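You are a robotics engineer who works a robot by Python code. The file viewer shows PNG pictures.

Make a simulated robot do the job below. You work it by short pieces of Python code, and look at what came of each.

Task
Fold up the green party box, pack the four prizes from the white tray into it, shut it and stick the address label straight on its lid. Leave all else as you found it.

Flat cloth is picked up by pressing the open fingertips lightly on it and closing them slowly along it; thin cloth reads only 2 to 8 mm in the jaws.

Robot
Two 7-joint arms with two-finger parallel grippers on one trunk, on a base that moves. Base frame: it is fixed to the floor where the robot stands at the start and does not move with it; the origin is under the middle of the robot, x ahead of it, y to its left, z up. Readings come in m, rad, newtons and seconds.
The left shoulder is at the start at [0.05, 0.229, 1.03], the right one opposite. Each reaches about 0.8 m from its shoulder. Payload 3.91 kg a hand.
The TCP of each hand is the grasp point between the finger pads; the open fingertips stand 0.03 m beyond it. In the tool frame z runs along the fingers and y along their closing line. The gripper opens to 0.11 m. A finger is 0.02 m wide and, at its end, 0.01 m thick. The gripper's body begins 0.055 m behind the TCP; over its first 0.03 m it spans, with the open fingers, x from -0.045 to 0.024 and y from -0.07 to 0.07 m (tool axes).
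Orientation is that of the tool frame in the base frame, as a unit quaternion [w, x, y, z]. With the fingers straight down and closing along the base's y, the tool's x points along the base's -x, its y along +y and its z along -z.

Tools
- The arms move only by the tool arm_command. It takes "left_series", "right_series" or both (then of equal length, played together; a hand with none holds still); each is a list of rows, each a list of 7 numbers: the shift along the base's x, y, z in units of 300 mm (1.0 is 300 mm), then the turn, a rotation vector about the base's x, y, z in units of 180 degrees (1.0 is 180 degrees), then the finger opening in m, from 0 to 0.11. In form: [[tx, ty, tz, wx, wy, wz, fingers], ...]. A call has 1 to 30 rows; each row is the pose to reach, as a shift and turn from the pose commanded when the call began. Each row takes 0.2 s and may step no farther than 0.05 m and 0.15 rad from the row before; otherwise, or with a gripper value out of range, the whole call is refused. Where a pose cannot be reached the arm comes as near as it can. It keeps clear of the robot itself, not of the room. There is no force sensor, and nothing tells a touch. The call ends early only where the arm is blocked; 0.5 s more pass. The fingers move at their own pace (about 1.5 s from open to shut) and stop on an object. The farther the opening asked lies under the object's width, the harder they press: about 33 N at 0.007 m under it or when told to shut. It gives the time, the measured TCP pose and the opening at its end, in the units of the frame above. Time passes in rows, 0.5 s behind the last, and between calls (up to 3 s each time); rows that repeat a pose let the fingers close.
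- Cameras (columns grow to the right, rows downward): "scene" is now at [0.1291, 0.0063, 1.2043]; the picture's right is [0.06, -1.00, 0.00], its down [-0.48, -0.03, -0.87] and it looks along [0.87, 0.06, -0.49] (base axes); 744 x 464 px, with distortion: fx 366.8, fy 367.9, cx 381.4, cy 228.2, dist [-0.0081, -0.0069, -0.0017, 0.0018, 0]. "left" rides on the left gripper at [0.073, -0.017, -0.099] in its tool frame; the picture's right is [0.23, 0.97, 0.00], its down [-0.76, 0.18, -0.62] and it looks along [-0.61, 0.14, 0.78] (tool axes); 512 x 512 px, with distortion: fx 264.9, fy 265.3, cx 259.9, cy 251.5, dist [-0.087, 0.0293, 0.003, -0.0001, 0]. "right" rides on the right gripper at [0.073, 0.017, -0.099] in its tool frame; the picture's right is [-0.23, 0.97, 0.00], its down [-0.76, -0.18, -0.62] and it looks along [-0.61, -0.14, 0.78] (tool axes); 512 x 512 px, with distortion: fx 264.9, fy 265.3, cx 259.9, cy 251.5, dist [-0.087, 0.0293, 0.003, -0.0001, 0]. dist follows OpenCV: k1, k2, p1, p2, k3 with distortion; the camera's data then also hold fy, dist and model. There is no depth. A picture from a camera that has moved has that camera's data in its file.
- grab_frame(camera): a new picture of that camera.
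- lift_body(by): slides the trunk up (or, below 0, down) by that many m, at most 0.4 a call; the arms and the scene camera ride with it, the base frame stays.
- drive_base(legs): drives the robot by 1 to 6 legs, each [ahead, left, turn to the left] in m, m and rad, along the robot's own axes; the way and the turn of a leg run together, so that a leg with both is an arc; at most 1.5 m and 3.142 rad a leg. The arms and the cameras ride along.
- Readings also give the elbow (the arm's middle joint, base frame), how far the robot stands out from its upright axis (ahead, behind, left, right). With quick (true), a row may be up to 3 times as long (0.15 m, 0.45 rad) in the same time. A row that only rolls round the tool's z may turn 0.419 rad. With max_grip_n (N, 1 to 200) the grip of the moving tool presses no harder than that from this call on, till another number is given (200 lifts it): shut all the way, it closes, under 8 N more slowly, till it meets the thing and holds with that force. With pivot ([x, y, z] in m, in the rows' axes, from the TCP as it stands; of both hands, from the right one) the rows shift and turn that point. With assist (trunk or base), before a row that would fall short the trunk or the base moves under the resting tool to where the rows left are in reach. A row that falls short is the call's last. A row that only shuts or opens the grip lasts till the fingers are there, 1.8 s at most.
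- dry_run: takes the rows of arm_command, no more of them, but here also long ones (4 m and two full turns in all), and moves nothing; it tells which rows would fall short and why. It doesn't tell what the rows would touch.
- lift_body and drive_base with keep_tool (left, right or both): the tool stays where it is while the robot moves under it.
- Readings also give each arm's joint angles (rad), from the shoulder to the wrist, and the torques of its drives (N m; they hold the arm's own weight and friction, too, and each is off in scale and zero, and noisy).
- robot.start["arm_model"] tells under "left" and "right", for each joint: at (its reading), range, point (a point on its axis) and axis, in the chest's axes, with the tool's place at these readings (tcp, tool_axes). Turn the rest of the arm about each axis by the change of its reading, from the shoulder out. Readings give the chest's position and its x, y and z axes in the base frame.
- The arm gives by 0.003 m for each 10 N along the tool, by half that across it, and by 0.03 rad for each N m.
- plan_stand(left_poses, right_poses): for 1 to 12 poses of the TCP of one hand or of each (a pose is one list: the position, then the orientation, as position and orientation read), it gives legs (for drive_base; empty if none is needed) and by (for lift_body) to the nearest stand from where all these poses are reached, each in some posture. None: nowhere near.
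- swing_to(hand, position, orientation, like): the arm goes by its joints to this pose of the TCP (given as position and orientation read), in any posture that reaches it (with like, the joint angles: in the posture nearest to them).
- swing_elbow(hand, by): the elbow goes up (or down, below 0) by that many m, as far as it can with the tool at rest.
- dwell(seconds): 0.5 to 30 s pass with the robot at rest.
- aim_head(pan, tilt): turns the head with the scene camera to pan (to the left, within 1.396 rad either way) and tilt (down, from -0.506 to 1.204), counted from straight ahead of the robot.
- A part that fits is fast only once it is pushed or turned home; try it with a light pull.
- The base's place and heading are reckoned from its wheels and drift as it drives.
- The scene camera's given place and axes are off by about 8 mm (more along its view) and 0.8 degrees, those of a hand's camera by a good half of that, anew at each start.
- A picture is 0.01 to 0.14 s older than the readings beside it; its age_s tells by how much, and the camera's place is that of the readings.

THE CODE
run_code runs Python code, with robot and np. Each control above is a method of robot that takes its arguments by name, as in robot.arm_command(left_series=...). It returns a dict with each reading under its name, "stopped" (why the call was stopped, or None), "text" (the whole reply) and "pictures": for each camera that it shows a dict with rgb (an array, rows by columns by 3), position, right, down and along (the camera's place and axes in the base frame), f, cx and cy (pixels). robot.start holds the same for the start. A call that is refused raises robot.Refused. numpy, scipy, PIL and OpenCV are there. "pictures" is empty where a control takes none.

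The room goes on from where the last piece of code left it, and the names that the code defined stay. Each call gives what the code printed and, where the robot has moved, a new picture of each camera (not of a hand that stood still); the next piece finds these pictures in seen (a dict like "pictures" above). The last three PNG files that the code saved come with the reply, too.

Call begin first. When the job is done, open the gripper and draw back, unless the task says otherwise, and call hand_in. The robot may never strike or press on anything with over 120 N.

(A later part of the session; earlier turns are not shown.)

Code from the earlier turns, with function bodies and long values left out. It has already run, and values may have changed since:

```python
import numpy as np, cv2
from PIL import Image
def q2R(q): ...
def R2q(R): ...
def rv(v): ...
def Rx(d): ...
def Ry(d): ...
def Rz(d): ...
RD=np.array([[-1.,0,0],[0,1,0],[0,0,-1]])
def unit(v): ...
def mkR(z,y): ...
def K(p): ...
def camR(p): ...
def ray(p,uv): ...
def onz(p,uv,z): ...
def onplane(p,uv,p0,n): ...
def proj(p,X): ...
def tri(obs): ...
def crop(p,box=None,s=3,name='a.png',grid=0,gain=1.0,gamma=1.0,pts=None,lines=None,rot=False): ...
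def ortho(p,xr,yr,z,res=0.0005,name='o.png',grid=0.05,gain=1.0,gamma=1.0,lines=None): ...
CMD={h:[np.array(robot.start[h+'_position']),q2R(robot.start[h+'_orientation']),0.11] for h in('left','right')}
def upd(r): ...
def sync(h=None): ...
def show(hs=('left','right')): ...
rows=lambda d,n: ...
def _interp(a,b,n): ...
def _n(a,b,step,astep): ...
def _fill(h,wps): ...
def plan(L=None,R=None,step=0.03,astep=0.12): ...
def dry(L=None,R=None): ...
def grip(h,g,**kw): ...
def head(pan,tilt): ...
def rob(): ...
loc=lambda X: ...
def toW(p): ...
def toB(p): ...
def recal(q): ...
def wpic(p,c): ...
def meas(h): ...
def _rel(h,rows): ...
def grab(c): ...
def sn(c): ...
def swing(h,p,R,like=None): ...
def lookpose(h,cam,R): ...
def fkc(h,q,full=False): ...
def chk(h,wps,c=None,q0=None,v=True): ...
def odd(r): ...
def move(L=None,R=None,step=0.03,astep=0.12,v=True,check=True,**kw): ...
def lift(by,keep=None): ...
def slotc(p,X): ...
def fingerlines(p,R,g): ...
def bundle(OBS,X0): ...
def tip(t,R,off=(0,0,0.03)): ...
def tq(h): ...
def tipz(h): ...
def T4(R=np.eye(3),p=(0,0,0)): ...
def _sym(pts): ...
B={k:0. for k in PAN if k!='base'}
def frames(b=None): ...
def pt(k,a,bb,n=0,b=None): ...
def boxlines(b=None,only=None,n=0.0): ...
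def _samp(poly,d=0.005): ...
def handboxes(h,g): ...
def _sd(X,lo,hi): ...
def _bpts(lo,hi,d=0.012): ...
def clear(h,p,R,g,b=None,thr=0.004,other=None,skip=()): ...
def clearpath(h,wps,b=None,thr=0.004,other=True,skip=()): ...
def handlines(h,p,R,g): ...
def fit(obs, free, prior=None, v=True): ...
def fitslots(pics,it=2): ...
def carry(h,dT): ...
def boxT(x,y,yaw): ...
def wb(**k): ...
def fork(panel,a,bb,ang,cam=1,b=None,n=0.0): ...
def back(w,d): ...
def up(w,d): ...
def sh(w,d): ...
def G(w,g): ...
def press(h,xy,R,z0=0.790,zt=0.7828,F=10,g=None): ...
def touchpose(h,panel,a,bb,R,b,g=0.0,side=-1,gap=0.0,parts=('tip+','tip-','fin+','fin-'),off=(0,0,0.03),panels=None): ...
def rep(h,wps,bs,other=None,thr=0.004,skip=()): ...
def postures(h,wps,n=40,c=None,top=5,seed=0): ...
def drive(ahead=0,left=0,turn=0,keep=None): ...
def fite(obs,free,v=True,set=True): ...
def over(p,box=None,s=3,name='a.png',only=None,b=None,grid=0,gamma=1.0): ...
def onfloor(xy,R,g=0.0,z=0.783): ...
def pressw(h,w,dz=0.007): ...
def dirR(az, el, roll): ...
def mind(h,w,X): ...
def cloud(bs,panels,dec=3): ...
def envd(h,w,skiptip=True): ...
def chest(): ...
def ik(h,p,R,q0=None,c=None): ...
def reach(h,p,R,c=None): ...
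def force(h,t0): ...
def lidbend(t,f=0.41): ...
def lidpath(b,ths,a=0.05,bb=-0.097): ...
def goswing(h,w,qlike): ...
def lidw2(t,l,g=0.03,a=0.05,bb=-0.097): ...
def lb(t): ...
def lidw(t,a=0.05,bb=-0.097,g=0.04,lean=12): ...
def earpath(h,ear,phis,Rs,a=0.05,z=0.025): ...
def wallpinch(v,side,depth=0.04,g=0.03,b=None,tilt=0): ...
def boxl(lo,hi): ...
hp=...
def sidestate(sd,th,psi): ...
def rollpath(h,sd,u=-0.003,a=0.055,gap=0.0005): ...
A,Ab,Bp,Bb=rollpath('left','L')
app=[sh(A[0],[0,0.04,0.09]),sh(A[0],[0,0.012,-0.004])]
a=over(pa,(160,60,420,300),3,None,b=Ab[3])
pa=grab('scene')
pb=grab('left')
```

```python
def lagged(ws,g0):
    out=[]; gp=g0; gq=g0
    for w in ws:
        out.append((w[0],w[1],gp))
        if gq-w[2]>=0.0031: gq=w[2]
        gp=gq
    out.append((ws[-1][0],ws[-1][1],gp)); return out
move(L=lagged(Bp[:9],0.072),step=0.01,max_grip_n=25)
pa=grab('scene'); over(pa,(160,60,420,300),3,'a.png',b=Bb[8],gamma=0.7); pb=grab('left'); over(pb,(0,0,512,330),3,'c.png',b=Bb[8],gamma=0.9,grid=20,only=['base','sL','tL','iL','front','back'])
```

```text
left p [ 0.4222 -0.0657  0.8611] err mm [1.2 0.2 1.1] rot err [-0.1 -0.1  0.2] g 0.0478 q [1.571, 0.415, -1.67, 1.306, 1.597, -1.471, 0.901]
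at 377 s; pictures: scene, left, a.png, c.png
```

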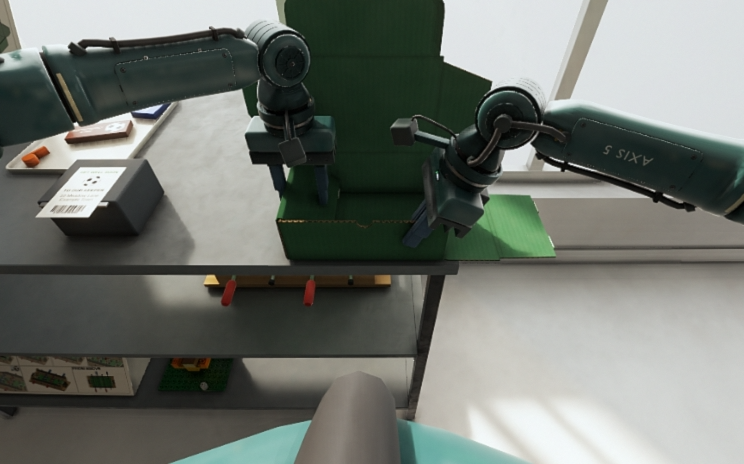

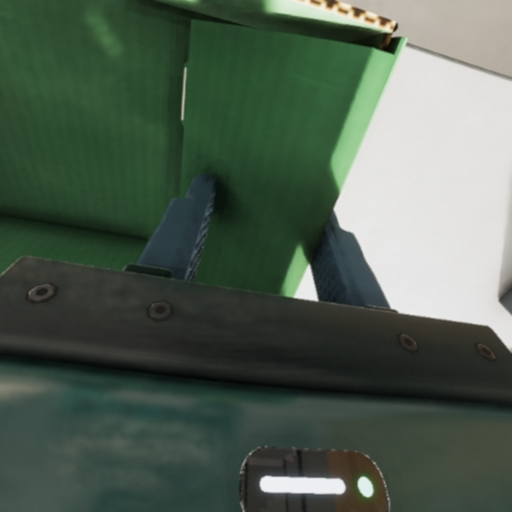

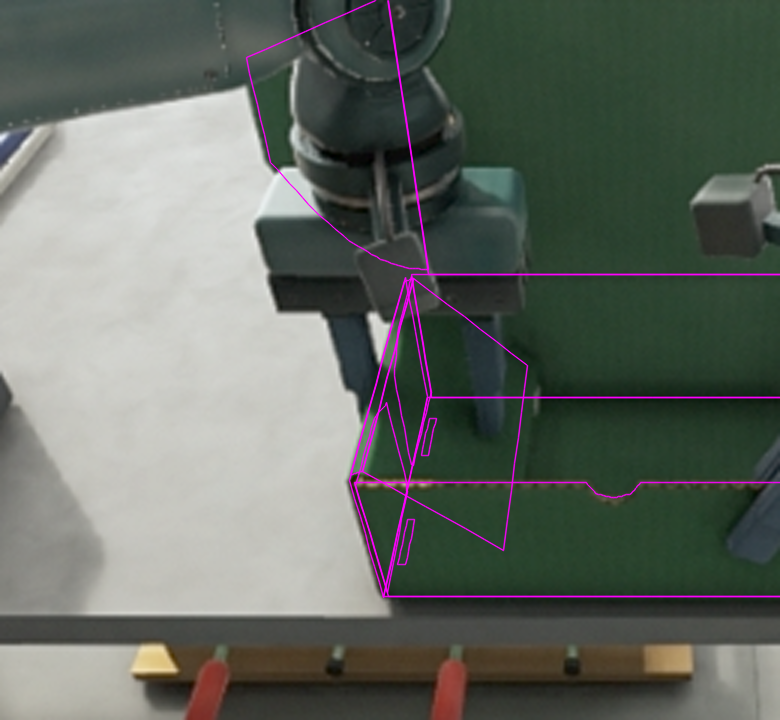

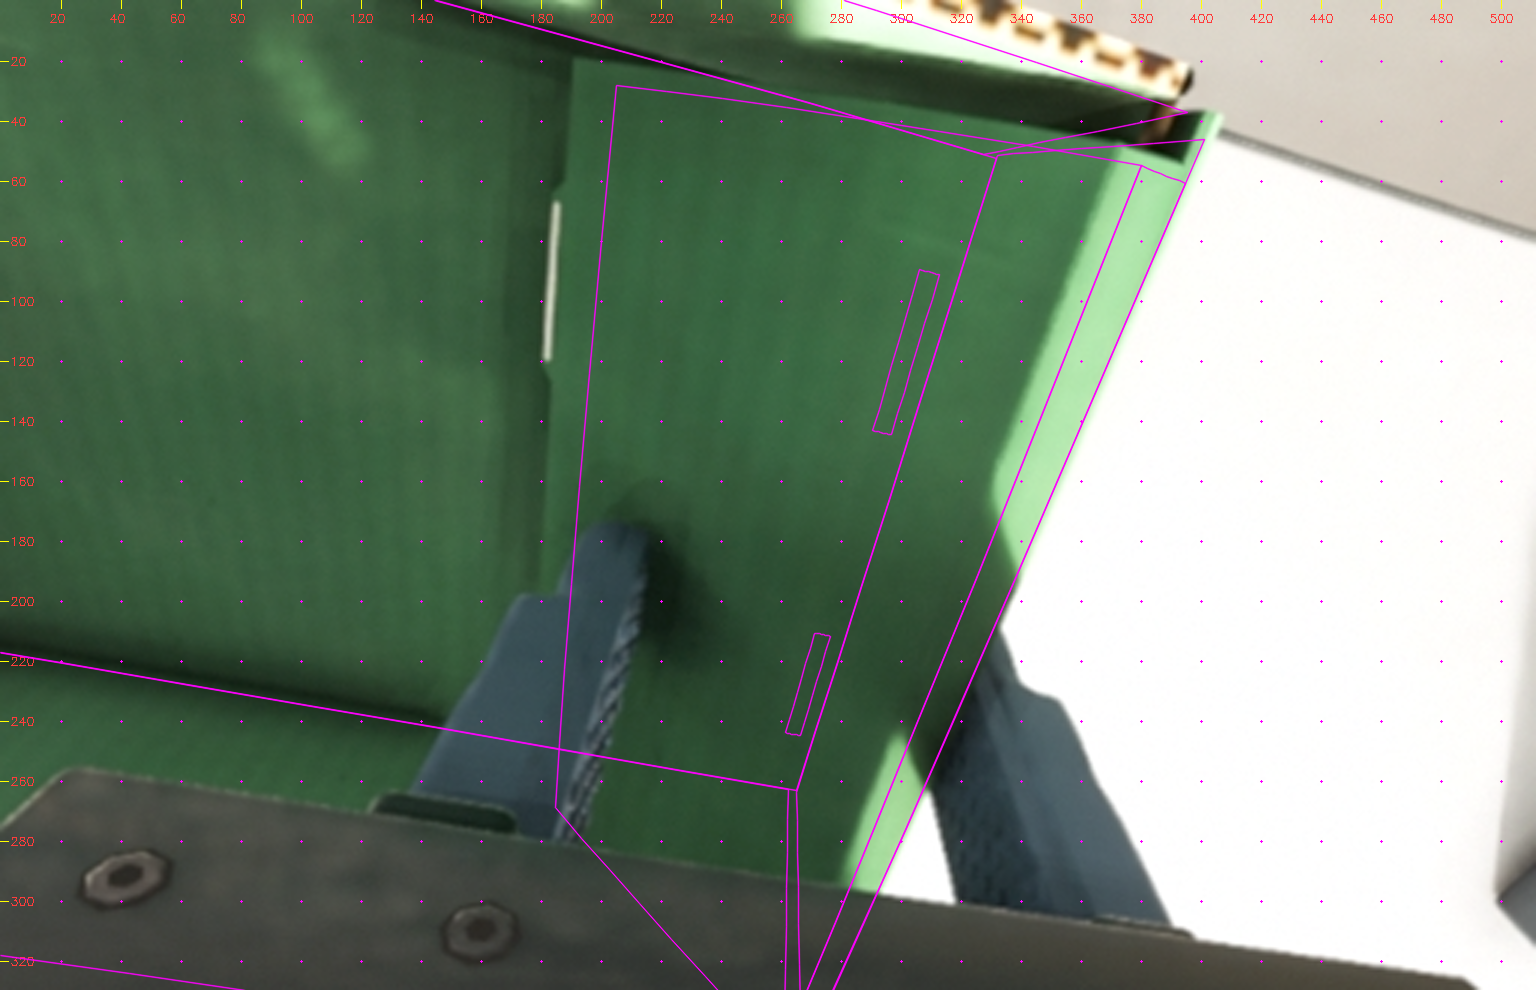

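```python
move(L=lagged(Bp[9:14],0.0475),step=0.01)
pb=grab('left'); a=over(pb,(100,0,460,330),2.2,None,b=Bb[13],gamma=0.8,only=['base','sL','tL','iL'])
move(L=lagged(Bp[14:],0.028),step=0.01); grip('left',0.0)
pb=grab('left'); b=over(pb,(100,0,460,330),2.2,None,b=Bb[-1],gamma=0.8,only=['base','sL','tL','iL']); Image.fromarray(np.hstack([a,b])).save('a.png')
```

```text
left p [ 0.4214 -0.0568  0.8476] err mm [ 0.5 -0.5  2.2] rot err [0.  0.  0.2] g 0.0277 q [1.566, 0.433, -1.707, 1.309, 1.602, -1.435, 0.887]
left p [ 0.4211 -0.0511  0.8446] err mm [ 0.2 -4.1  4.1] rot err [-1.1 -0.3 -0.2] g 0.0222 q [1.557, 0.457, -1.702, 1.326, 1.602, -1.419, 0.874]
left p [ 0.4211 -0.0511  0.8446] err mm [ 0.2 -4.1  4.1] rot err [-1.1 -0.3 -0.2] g 0.0221 q [1.557, 0.457, -1.7, 1.326, 1.602, -1.419, 0.874]
at 381 s; pictures: scene, left, a.png
```

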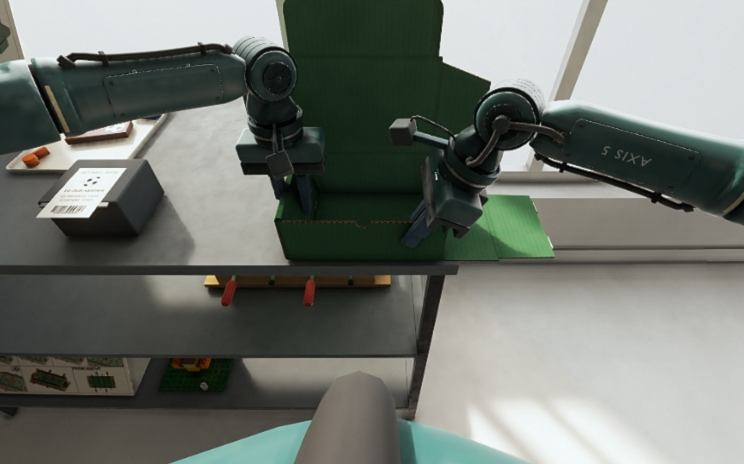

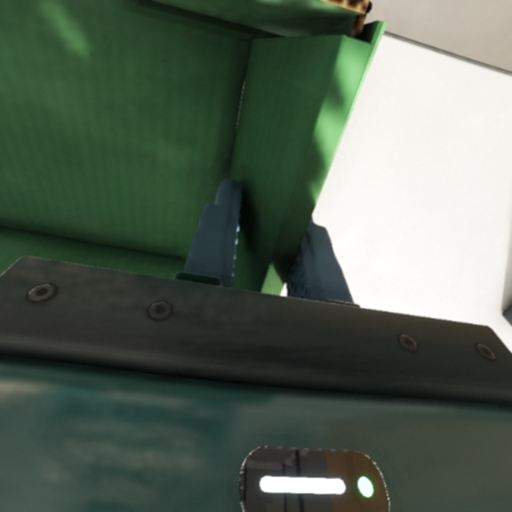

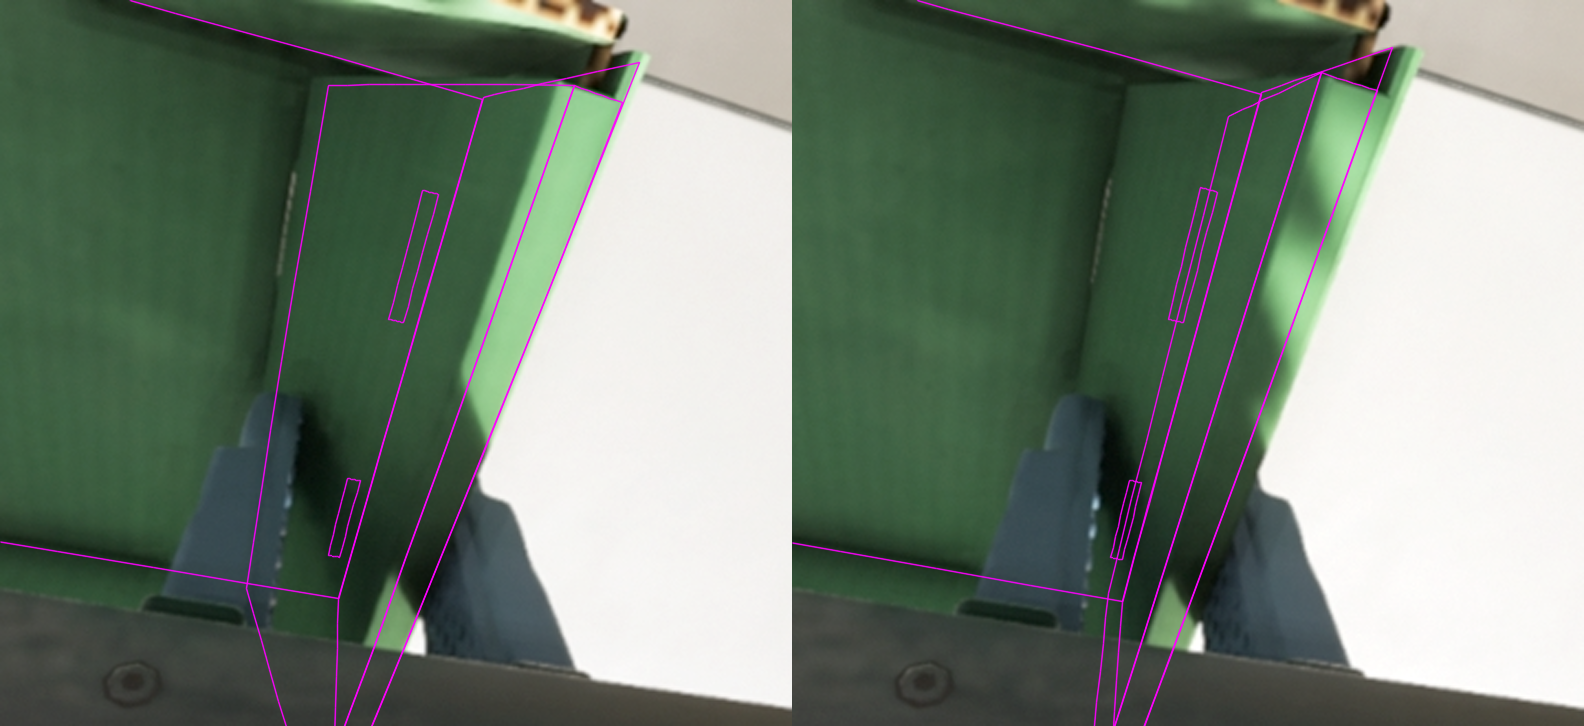

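```python
t0=tq('left'); t0r=tq('right'); p0,R0,_=CMD['left']
for d in([0,-0.004,0.004],[0,-0.004,0.007]):
    move(L=[(p0+d,None,0.0),None,None],step=0.002,max_grip_n=200); print(np.round(force('left',t0),1),np.round(force('right',t0r),1))
pb=grab('left'); over(pb,(100,0,460,330),3,'a.png',b=Bb[-1],gamma=0.7,only=['base'])
```

```text
left p [ 0.4192 -0.0505  0.8467] err mm [-1.7  0.4  2.2] rot err [-1.2 -0.3 -0.1] g 0.0206 q [1.557, 0.461, -1.698, 1.33, 1.602, -1.421, 0.878]
[ 0.6  5.6 -5.1] [-1.1 -1.4  1.2]
left p [ 0.4206 -0.0503  0.8489] err mm [-0.3  0.7  1.4] rot err [-0.9 -0.2 -0.1] g 0.0196 q [1.562, 0.457, -1.696, 1.326, 1.6, -1.429, 0.878]
[ 0.4  5.7 -7.4] [-0.2 -2.3  2.6]
at 383 s; pictures: scene, left, a.png
```

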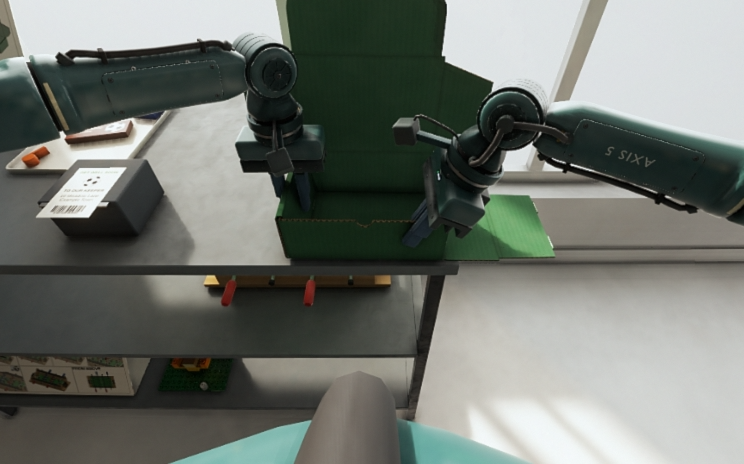

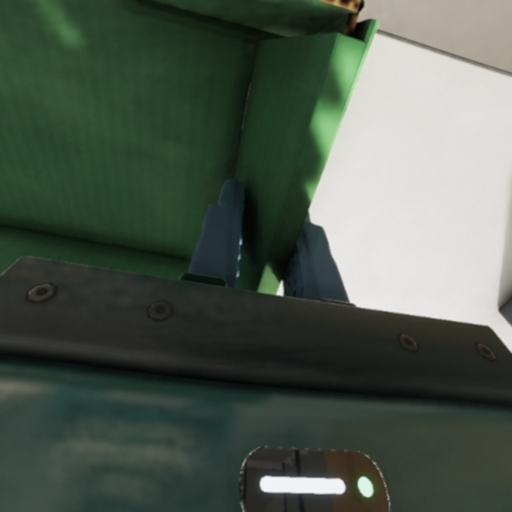

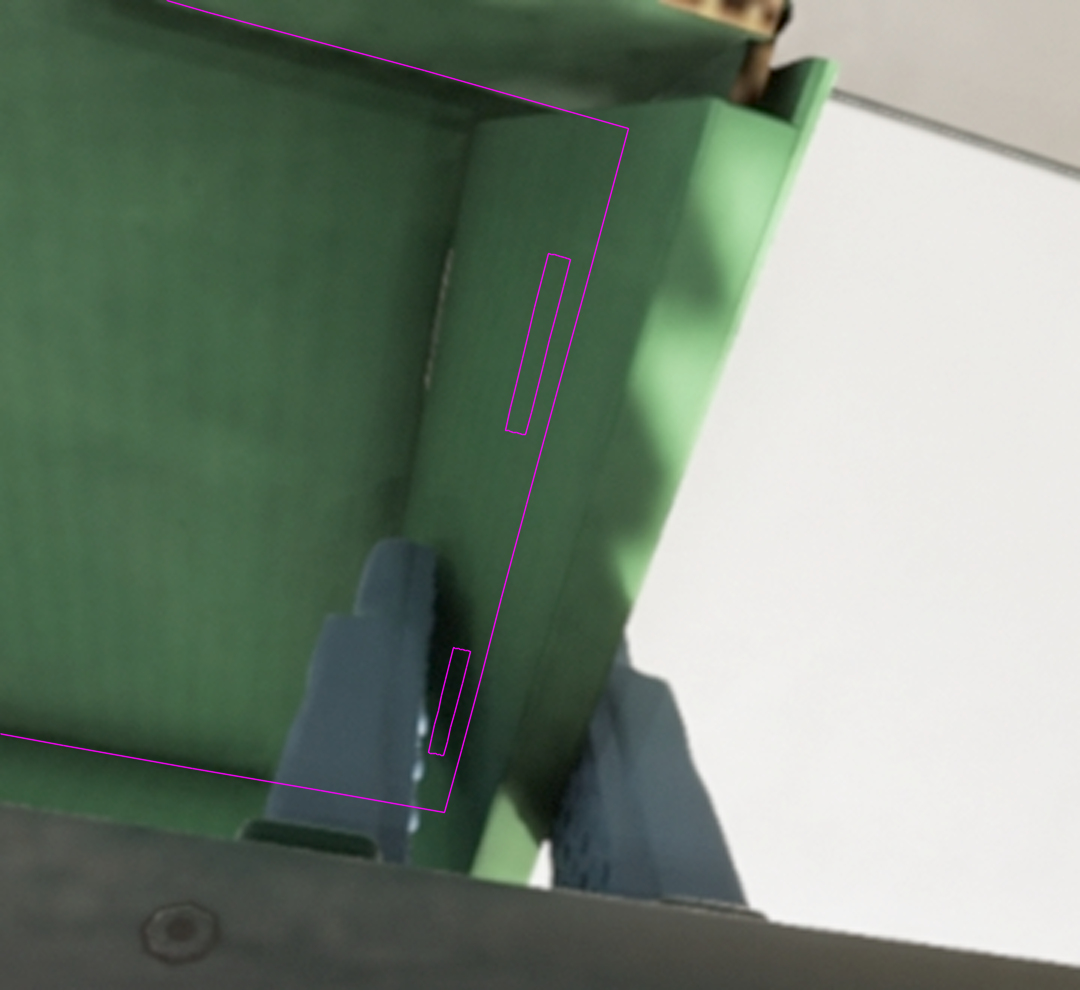

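```python
def sq(h,sd,g,z,u=-0.003,tau=0,so=0.1190):
    sg=1 if sd=='L' else -1; Fb=frames()['base']; R=Fb[:3,:3]@Rx(-sg*tau)@RD
    return (tip((Fb@np.array([u,sg*so,z,1]))[:3],R,(0,sg*g/2,0.03)),R,g)
move(L=[G(sq('left','L',0.026,0.032),0.02),sq('left','L',0.032,0.032),None],step=0.003)
pa=grab('left'); a=over(pa,(100,0,460,330),2.2,None,b=Bb[-1],gamma=0.7,only=['base'])
move(L=[sq('left','L',0.036,0.025),sq('left','L',0.04,0.015),sq('left','L',0.04,0.008)],step=0.003)
t0=tq('left')
move(L=lagged([sq('left','L',g,0.008) for g in(0.036,0.032,0.028,0.024,0.02)],0.04),step=0.01); print(np.round(force('left',t0),1))
grip('left',0.0); print(np.round(force('left',t0),1))
pb=grab('left'); b=over(pb,(100,0,460,330),2.2,None,b=Bb[-1],gamma=0.7,only=['base']); Image.fromarray(np.hstack([a,b])).save('a.png')
```

```text
left p [ 0.4205 -0.0572  0.8459] err mm [-0.4  1.1  1.4] rot err [ 0.1 -0.2 -0.1] g 0.0303 q [1.559, 0.431, -1.702, 1.312, 1.59, -1.436, 0.892]
left p [ 0.4203 -0.0616  0.8219] err mm [-0.7  0.7  1.4] rot err [ 0.3 -0.2 -0.2] g 0.0401 q [1.517, 0.407, -1.712, 1.285, 1.562, -1.403, 0.892]
left p [ 0.42   -0.0513  0.8218] err mm [-0.9  0.9  1.3] rot err [-0.8 -0.3 -0.1] g 0.0223 q [1.51, 0.445, -1.702, 1.307, 1.564, -1.391, 0.876]
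[ 2.4 -3.7 -1.5]
left p [ 0.4196 -0.0498  0.8214] err mm [-1.3  2.5  0.9] rot err [ 0.3 -0.1  0. ] g 0.0089 q [1.513, 0.442, -1.707, 1.302, 1.559, -1.405, 0.876]
[ 2.5  2.1 -0.2]
at 389 s; pictures: scene, left, a.png
```

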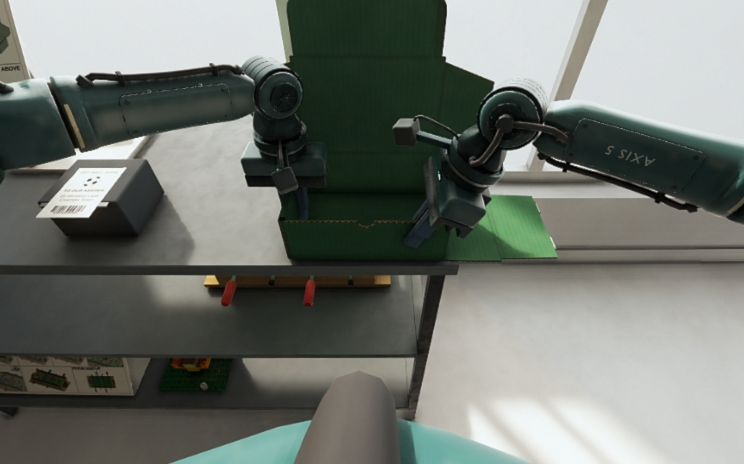

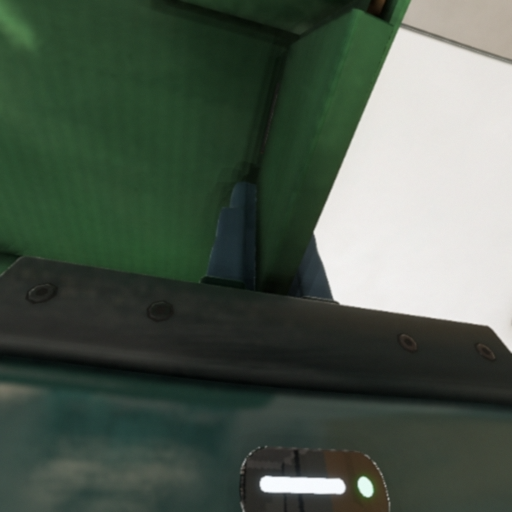

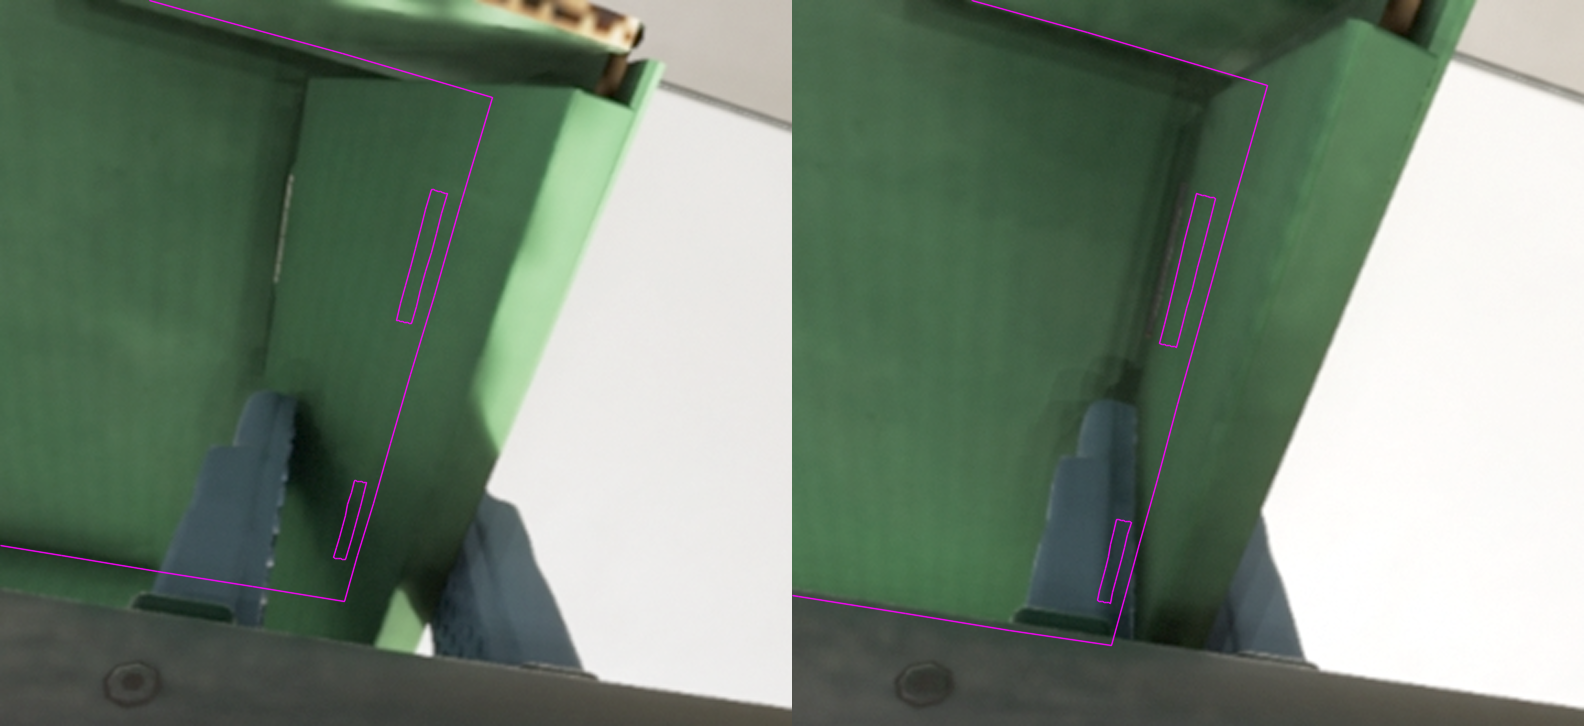

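```python
move(L=[G(sq('left','L',0.009,0.008),0.0),None],step=0.002)
w=sq('left','L',0.009,0.008)
move(L=[G(w,0.016),None]); pa=grab('left'); a=over(pa,(100,0,460,330),2.2,None,gamma=0.6,only=['base'])
move(L=[G(w,0.05),None]); pb=grab('left'); b=over(pb,(100,0,460,330),2.2,None,gamma=0.6,only=['base']); Image.fromarray(np.hstack([a,b])).save('a.png')
```

```text
left p [ 0.4213 -0.0472  0.8221] err mm [ 0.4 -0.5  1.6] rot err [ 0.2 -0.2 -0.1] g 0.0089 q [1.513, 0.447, -1.705, 1.304, 1.559, -1.403, 0.871]
left p [ 0.4215 -0.0474  0.8209] err mm [ 0.6 -0.7  0.4] rot err [ 0.1 -0.1 -0.1] g 0.0159 q [1.511, 0.447, -1.705, 1.304, 1.559, -1.401, 0.871]
left p [ 0.4216 -0.0475  0.821 ] err mm [ 0.7 -0.8  0.5] rot err [ 0.1 -0.1 -0.1] g 0.05 q [1.511, 0.447, -1.705, 1.304, 1.559, -1.401, 0.871]
at 392 s; pictures: scene, left, a.png
```

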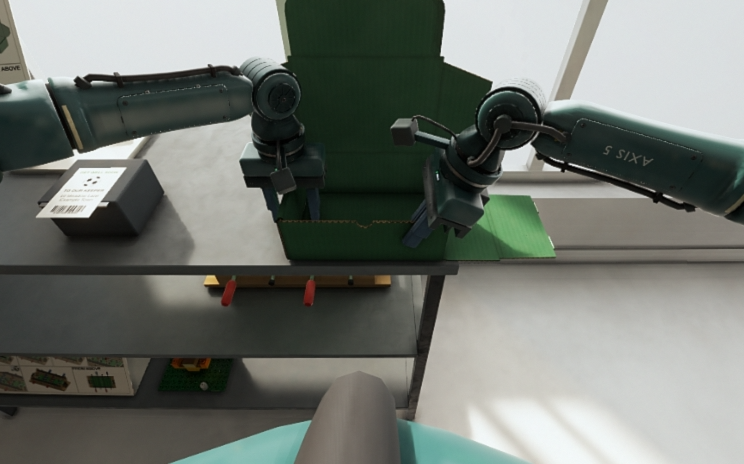

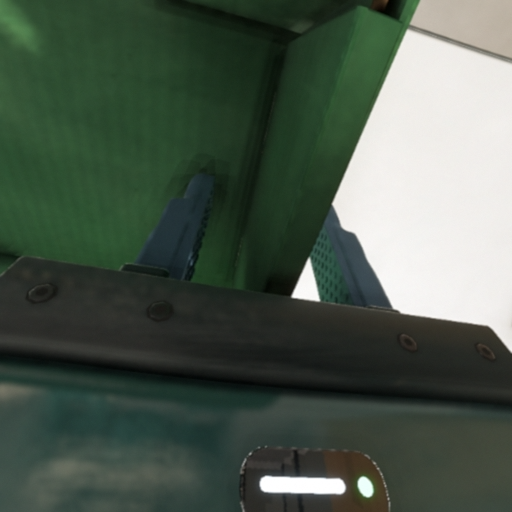

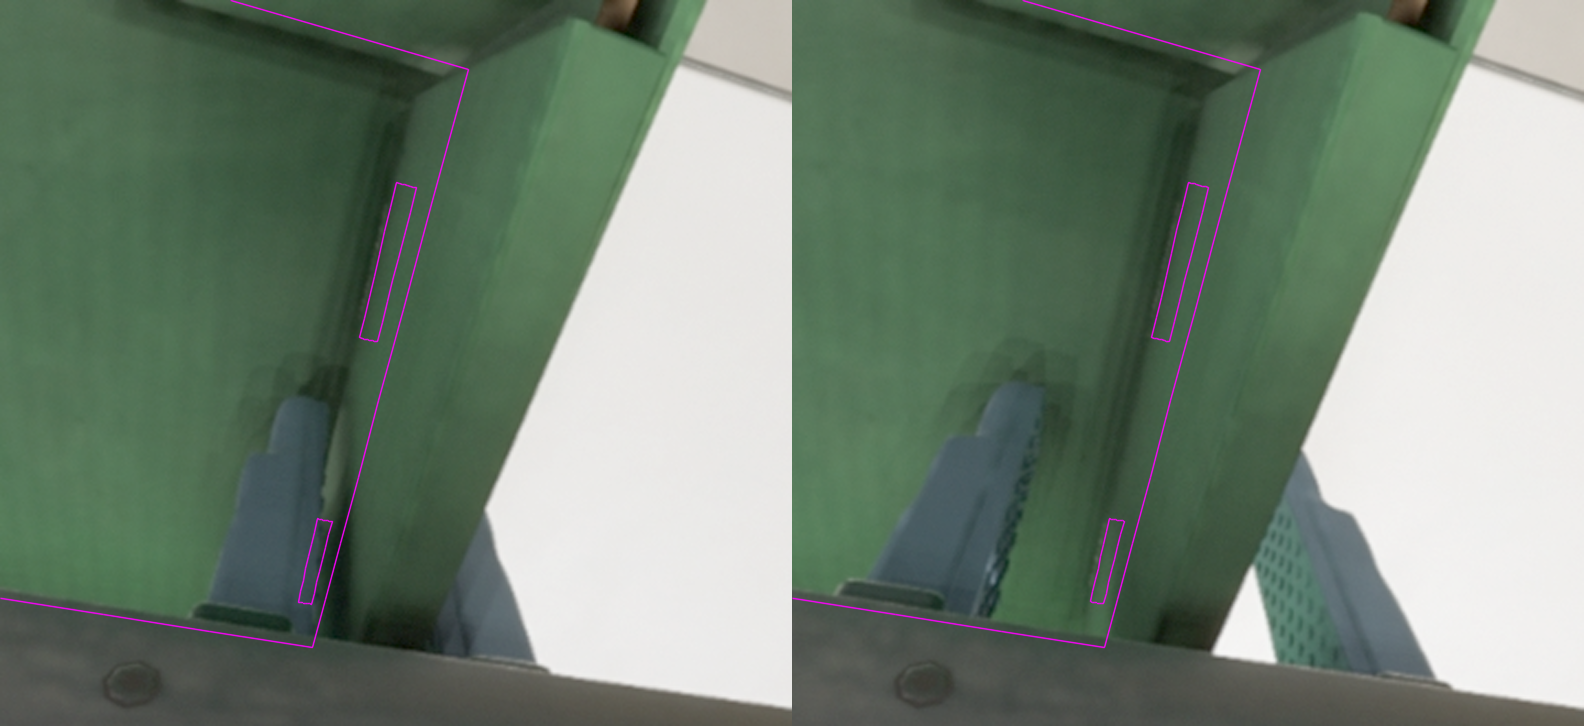

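```python
B.update(sL=90,tL=90,iL=90)
w=sq('left','L',0.009,0.025); move(L=[G(w,0.05)],step=0.01)
drive(0.06,0,0,keep='both')
move(L=[G(w,0.02)]); grip('left',0.0)
grip('right',0.03); move(R=[back(CMD['right'],0.07),(np.array([0.36,-0.33,0.97]),dirR(90,50,0),0.072)])
pr=grab('right'); ps=grab('scene'); over(pr,(0,0,512,330),3,'a.png',grid=20,gamma=0.7); over(ps,(200,100,620,330),3.5,'b.png',grid=20,gamma=0.7)
```

```text
left p [ 0.4207 -0.0483  0.8374] err mm [-0.2 -1.6 -0.1] rot err [ 0.1 -0.2 -0.1] g 0.05 q [1.536, 0.456, -1.689, 1.323, 1.569, -1.433, 0.88]
chest [-0.0644 -0.1784  1.082 ] heading -0.006000000000000005
left p [ 0.422  -0.0465  0.8367] err mm [ 1.1  0.3 -0.8] rot err [ 0.1 -0.1 -0.1] g 0.0199 q [1.573, 0.576, -1.74, 1.63, 1.559, -1.403, 1.065]
left p [ 0.4221 -0.0462  0.8367] err mm [ 1.2  0.6 -0.8] rot err [ 0.2 -0.1 -0.1] g 0.009 q [1.573, 0.576, -1.74, 1.628, 1.559, -1.403, 1.065]
right p [ 0.345  -0.2361  0.8535] err mm [-1.4 -1.8  0.9] rot err [ 0.1 -0.  -0. ] g 0.0295 q [1.279, 0.696, -1.41, 1.969, -1.672, 1.208, -0.358]
right p [ 0.3591 -0.3335  0.9703] err mm [-0.9 -3.5  0.3] rot err [ 0.1  0.1 -0.1] g 0.072 q [1.302, 1.025, -1.126, 1.936, -1.175, 1.279, -0.71]
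at 399 s; pictures: scene, right, left, a.png, b.png
```

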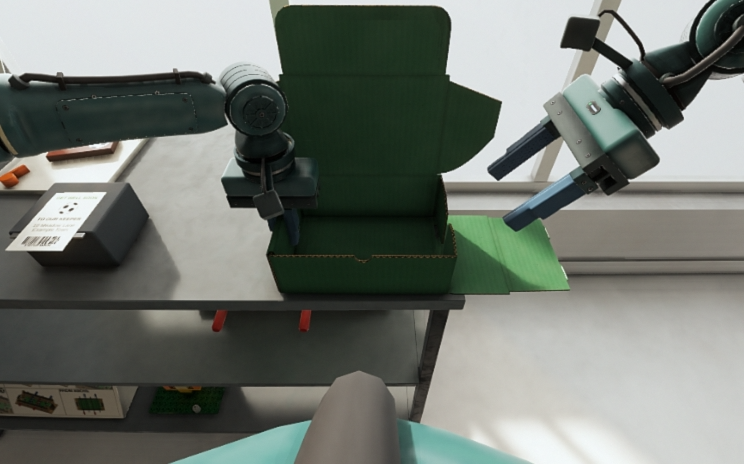

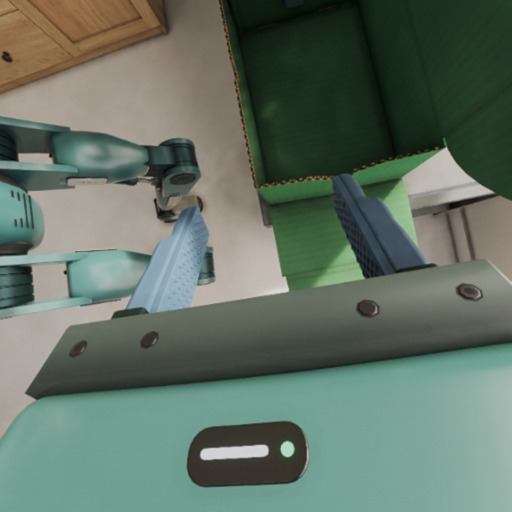

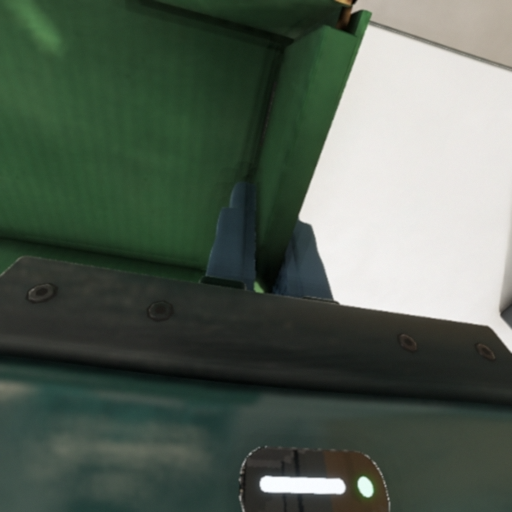

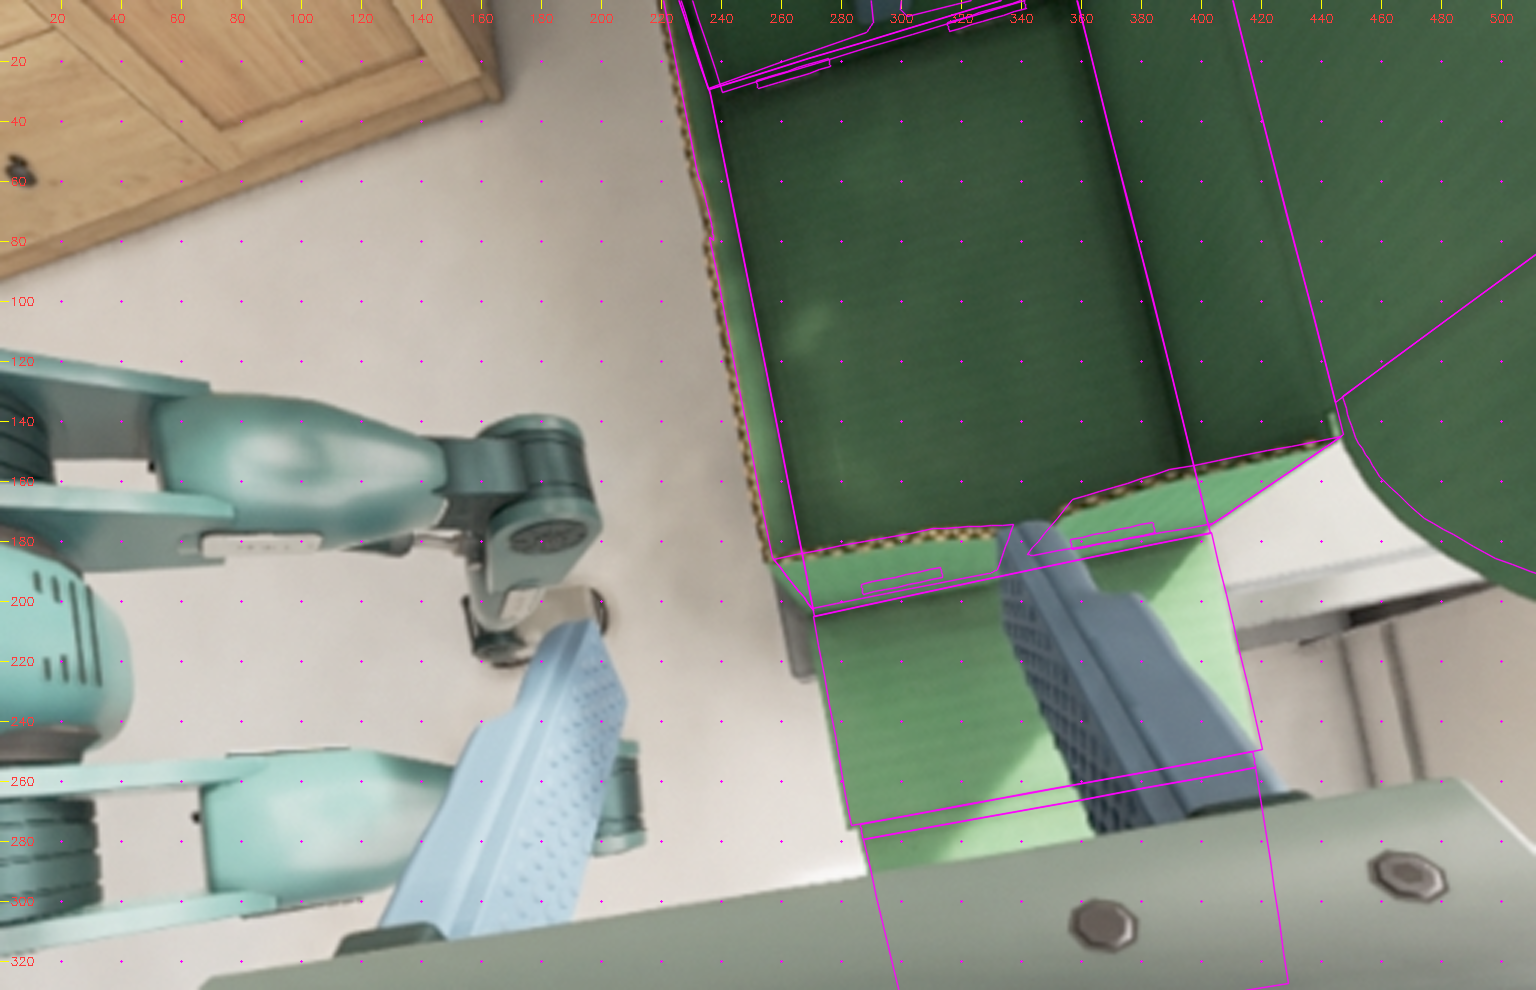

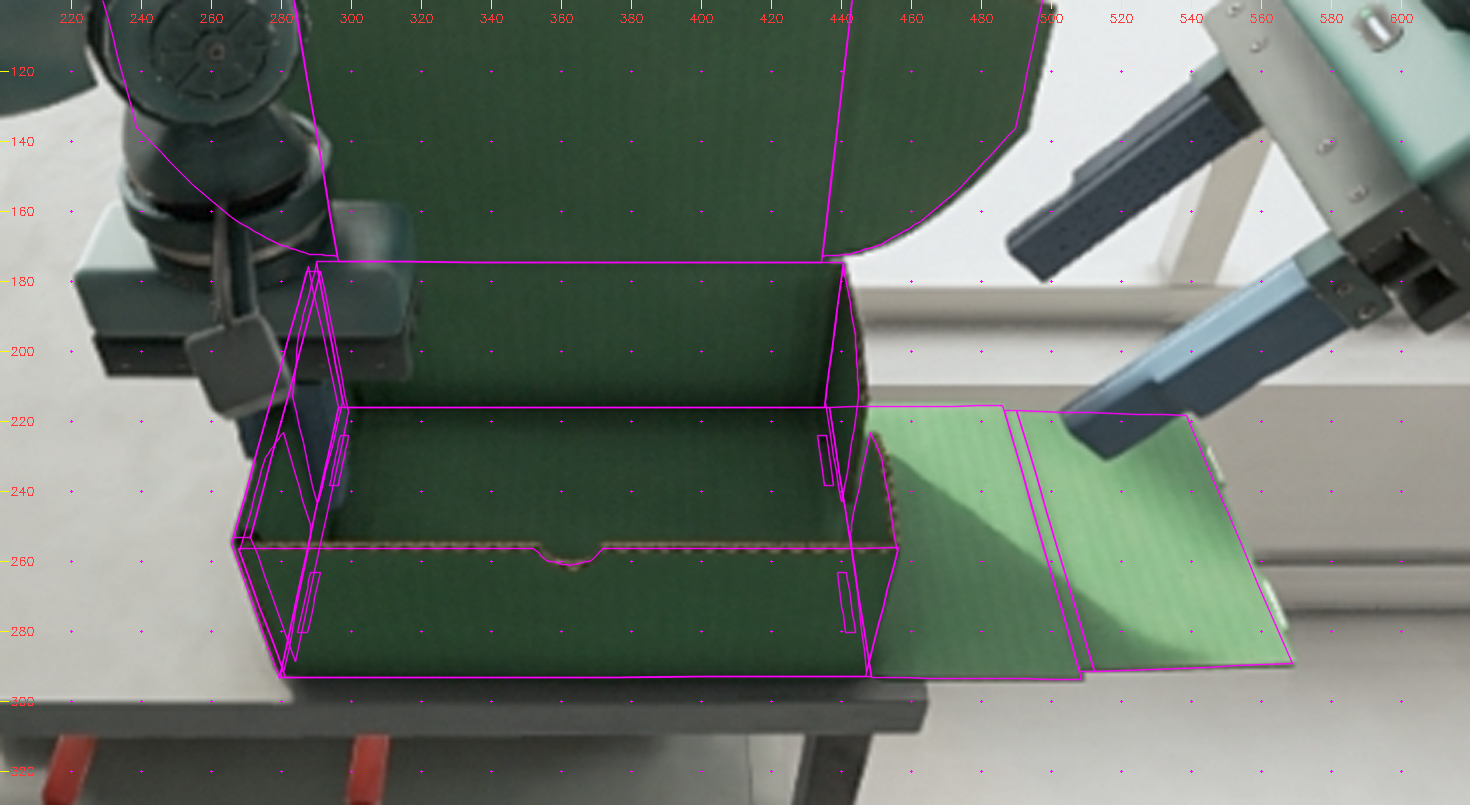

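```python
B.update(back=87,lid=1.5,x=0.424,y=-0.1618)
A,Ab,Bp,Bb=rollpath('right','R')
A0=[];A0b=[]
for th,psi,tau in((0,0,58),(10,10,58),(20,19,56),(32,25,50),(45,28,42),(60,30,35),(75,30,32)):
    b=sidestate('R',th,psi); g=0.072
    A0.append(touchpose('right','iR',0.055,-0.003*-1,frames()['base'][:3,:3]@Rx(tau)@RD,b,g,parts=('tip+','fin+'),off=(0,g/2+0.004,0.03))); A0b.append(b)
rep('right',A0+A[3:],A0b+Ab[3:],tuple(CMD['left']),thr=0.006)
app=[sh(A0[0],[0,-0.06,0.12]),sh(A0[0],[0,-0.05,0.02]),sh(A0[0],[0,-0.015,-0.003])]
res=postures('right',app+A0+A[3:]+Bp[::3],40,top=5)
```

```text
[ 0.428 -0.444  0.717] r0.56 IK52 {'fin+:iR': 0.0}
[ 0.428 -0.446  0.765] r0.54 IK30 {'fin+:iR': 0.0}
[ 0.428 -0.434  0.806] r0.51  {'tip+:iR': 3.9, 'fin+:iR': 0.0}
[ 0.428 -0.415  0.843] r0.49  {'tip+:iR': 0.2, 'fin+:iR': 0.0}
[ 0.428 -0.392  0.87 ] r0.47  {'tip+:iR': 0.1, 'fin+:iR': 3.0}
[ 0.428 -0.36   0.892] r0.45  {'tip+:iR': 0.0}
[ 0.428 -0.325  0.902] r0.45  {'tip+:iR': 0.0}
[ 0.422 -0.287  0.9  ] r0.44  {'tip+:iR': 0.0}
[ 0.422 -0.276  0.893] r0.44  {'tip+:iR': 0.0}
[ 0.422 -0.267  0.884] r0.44  {'tip+:iR': 0.1}
[ 0.422 -0.26   0.873] r0.44  {'tip+:iR': 0.1}
[ 0.421 -0.256  0.863] r0.44  {'tip-:sR': 5.9, 'tip+:iR': 0.0}
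[ 0.421 -0.253  0.851] r0.44  {'tip-:eFR': 4.4, 'tip-:sR': 3.7, 'tip+:iR': 0.1}
q [ 0.84  0.45 -0.64  1.66 -1.84  1.68 -2.31]
margin 0.48 [ 1.02  1.05 -1.1   1.09  2.36 -1.51 -0.13] -> [ 1.48  0.46 -1.6   1.57  1.49 -1.5   1.1 ] elbow [ 0.14 -0.67  1.  ] 0.95
margin 0.47 [ 1.    1.04 -1.07  1.09  2.34 -1.52 -0.12] -> [ 1.46  0.46 -1.58  1.57  1.47 -1.51  1.1 ] elbow [ 0.14 -0.67  1.  ] 0.94
margin 0.47 [ 1.    1.04 -1.07  1.09  2.34 -1.52 -0.12] -> [ 1.46  0.46 -1.58  1.57  1.47 -1.52  1.1 ] elbow [ 0.14 -0.67  1.  ] 0.94
margin 0.38 [ 0.91  1.01 -0.9   1.09  2.25 -1.56 -0.08] -> [ 1.37  0.46 -1.45  1.57  1.39 -1.6   1.08] elbow [ 0.13 -0.66  0.98] 0.93
margin 0.34 [ 0.87  0.99 -0.82  1.09  2.2  -1.58 -0.07] -> [ 1.33  0.45 -1.39  1.57  1.35 -1.64  1.08] elbow [ 0.13 -0.66  0.98] 0.92
at 399 s; pictures: none, as the robot has not moved
```

```python
move(R=[(np.array([0.38,-0.50,1.0]),None)])
goswing('right',(np.array([0.39,-0.52,0.98]),A0[0][1]),[1.4,1.3,-1.2,1.2,2.3,-1.7,-0.1])
clearpath('right',app,thr=0.006); dry(R=app+A0+A[3:])
move(R=app,step=0.02); move(R=A0[:4],step=0.008)
pa=grab('scene'); a=over(pa,(340,60,640,330),2.6,None,b=A0b[3],gamma=0.7)
move(R=A0[4:]+[A[3]],step=0.007)
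pa=grab('scene'); b=over(pa,(340,60,640,330),2.6,None,b=Ab[3],gamma=0.7); Image.fromarray(np.hstack([a,b])).save('a.png')
pb=grab('right'); over(pb,(0,0,512,330),2.5,'c.png',b=Ab[3],gamma=0.8,only=['base','sR','tR','iR','front','back'])
```

```text
right p [ 0.3782 -0.502   0.9999] err mm [-1.8 -2.  -0.1] rot err [-0.1  0.1 -0.1] g 0.072 q [1.272, 1.236, -1.005, 1.602, -1.005, 1.592, -1.143]
ik [ 1.29  1.26 -1.23  1.41  2.48 -1.5   0.12] 0.0
right p [ 0.3902 -0.5202  0.9798] err mm [ 0.2 -0.2 -0.2] rot err [0.2 0.  0.1] g 0.072 q [1.201, 1.255, -1.112, 1.412, 2.449, -1.52, 0.136]
right clear: {}
every row is in reach
right p [ 0.4274 -0.4848  0.729 ] err mm [-1.2 -0.4 -0.9] rot err [ 0.2 -0.   0.2] g 0.072 q [0.895, 0.866, -1.25, 0.92, 2.412, -1.339, -0.356]
right p [ 0.4301 -0.4371  0.8608] err mm [ 1.7  0.5 -1.1] rot err [ 0.1  0.  -0.1] g 0.0717 q [1.133, 1.035, -1.262, 1.408, 2.238, -1.241, 0.14]
right p [ 0.4225 -0.3034  0.924 ] err mm [ 0.8 -0.1 -1.3] rot err [-0.1  0.2 -0.3] g 0.0716 q [1.457, 0.799, -1.414, 1.676, 1.874, -1.237, 0.815]
at 419 s; pictures: scene, right, a.png, c.png
```

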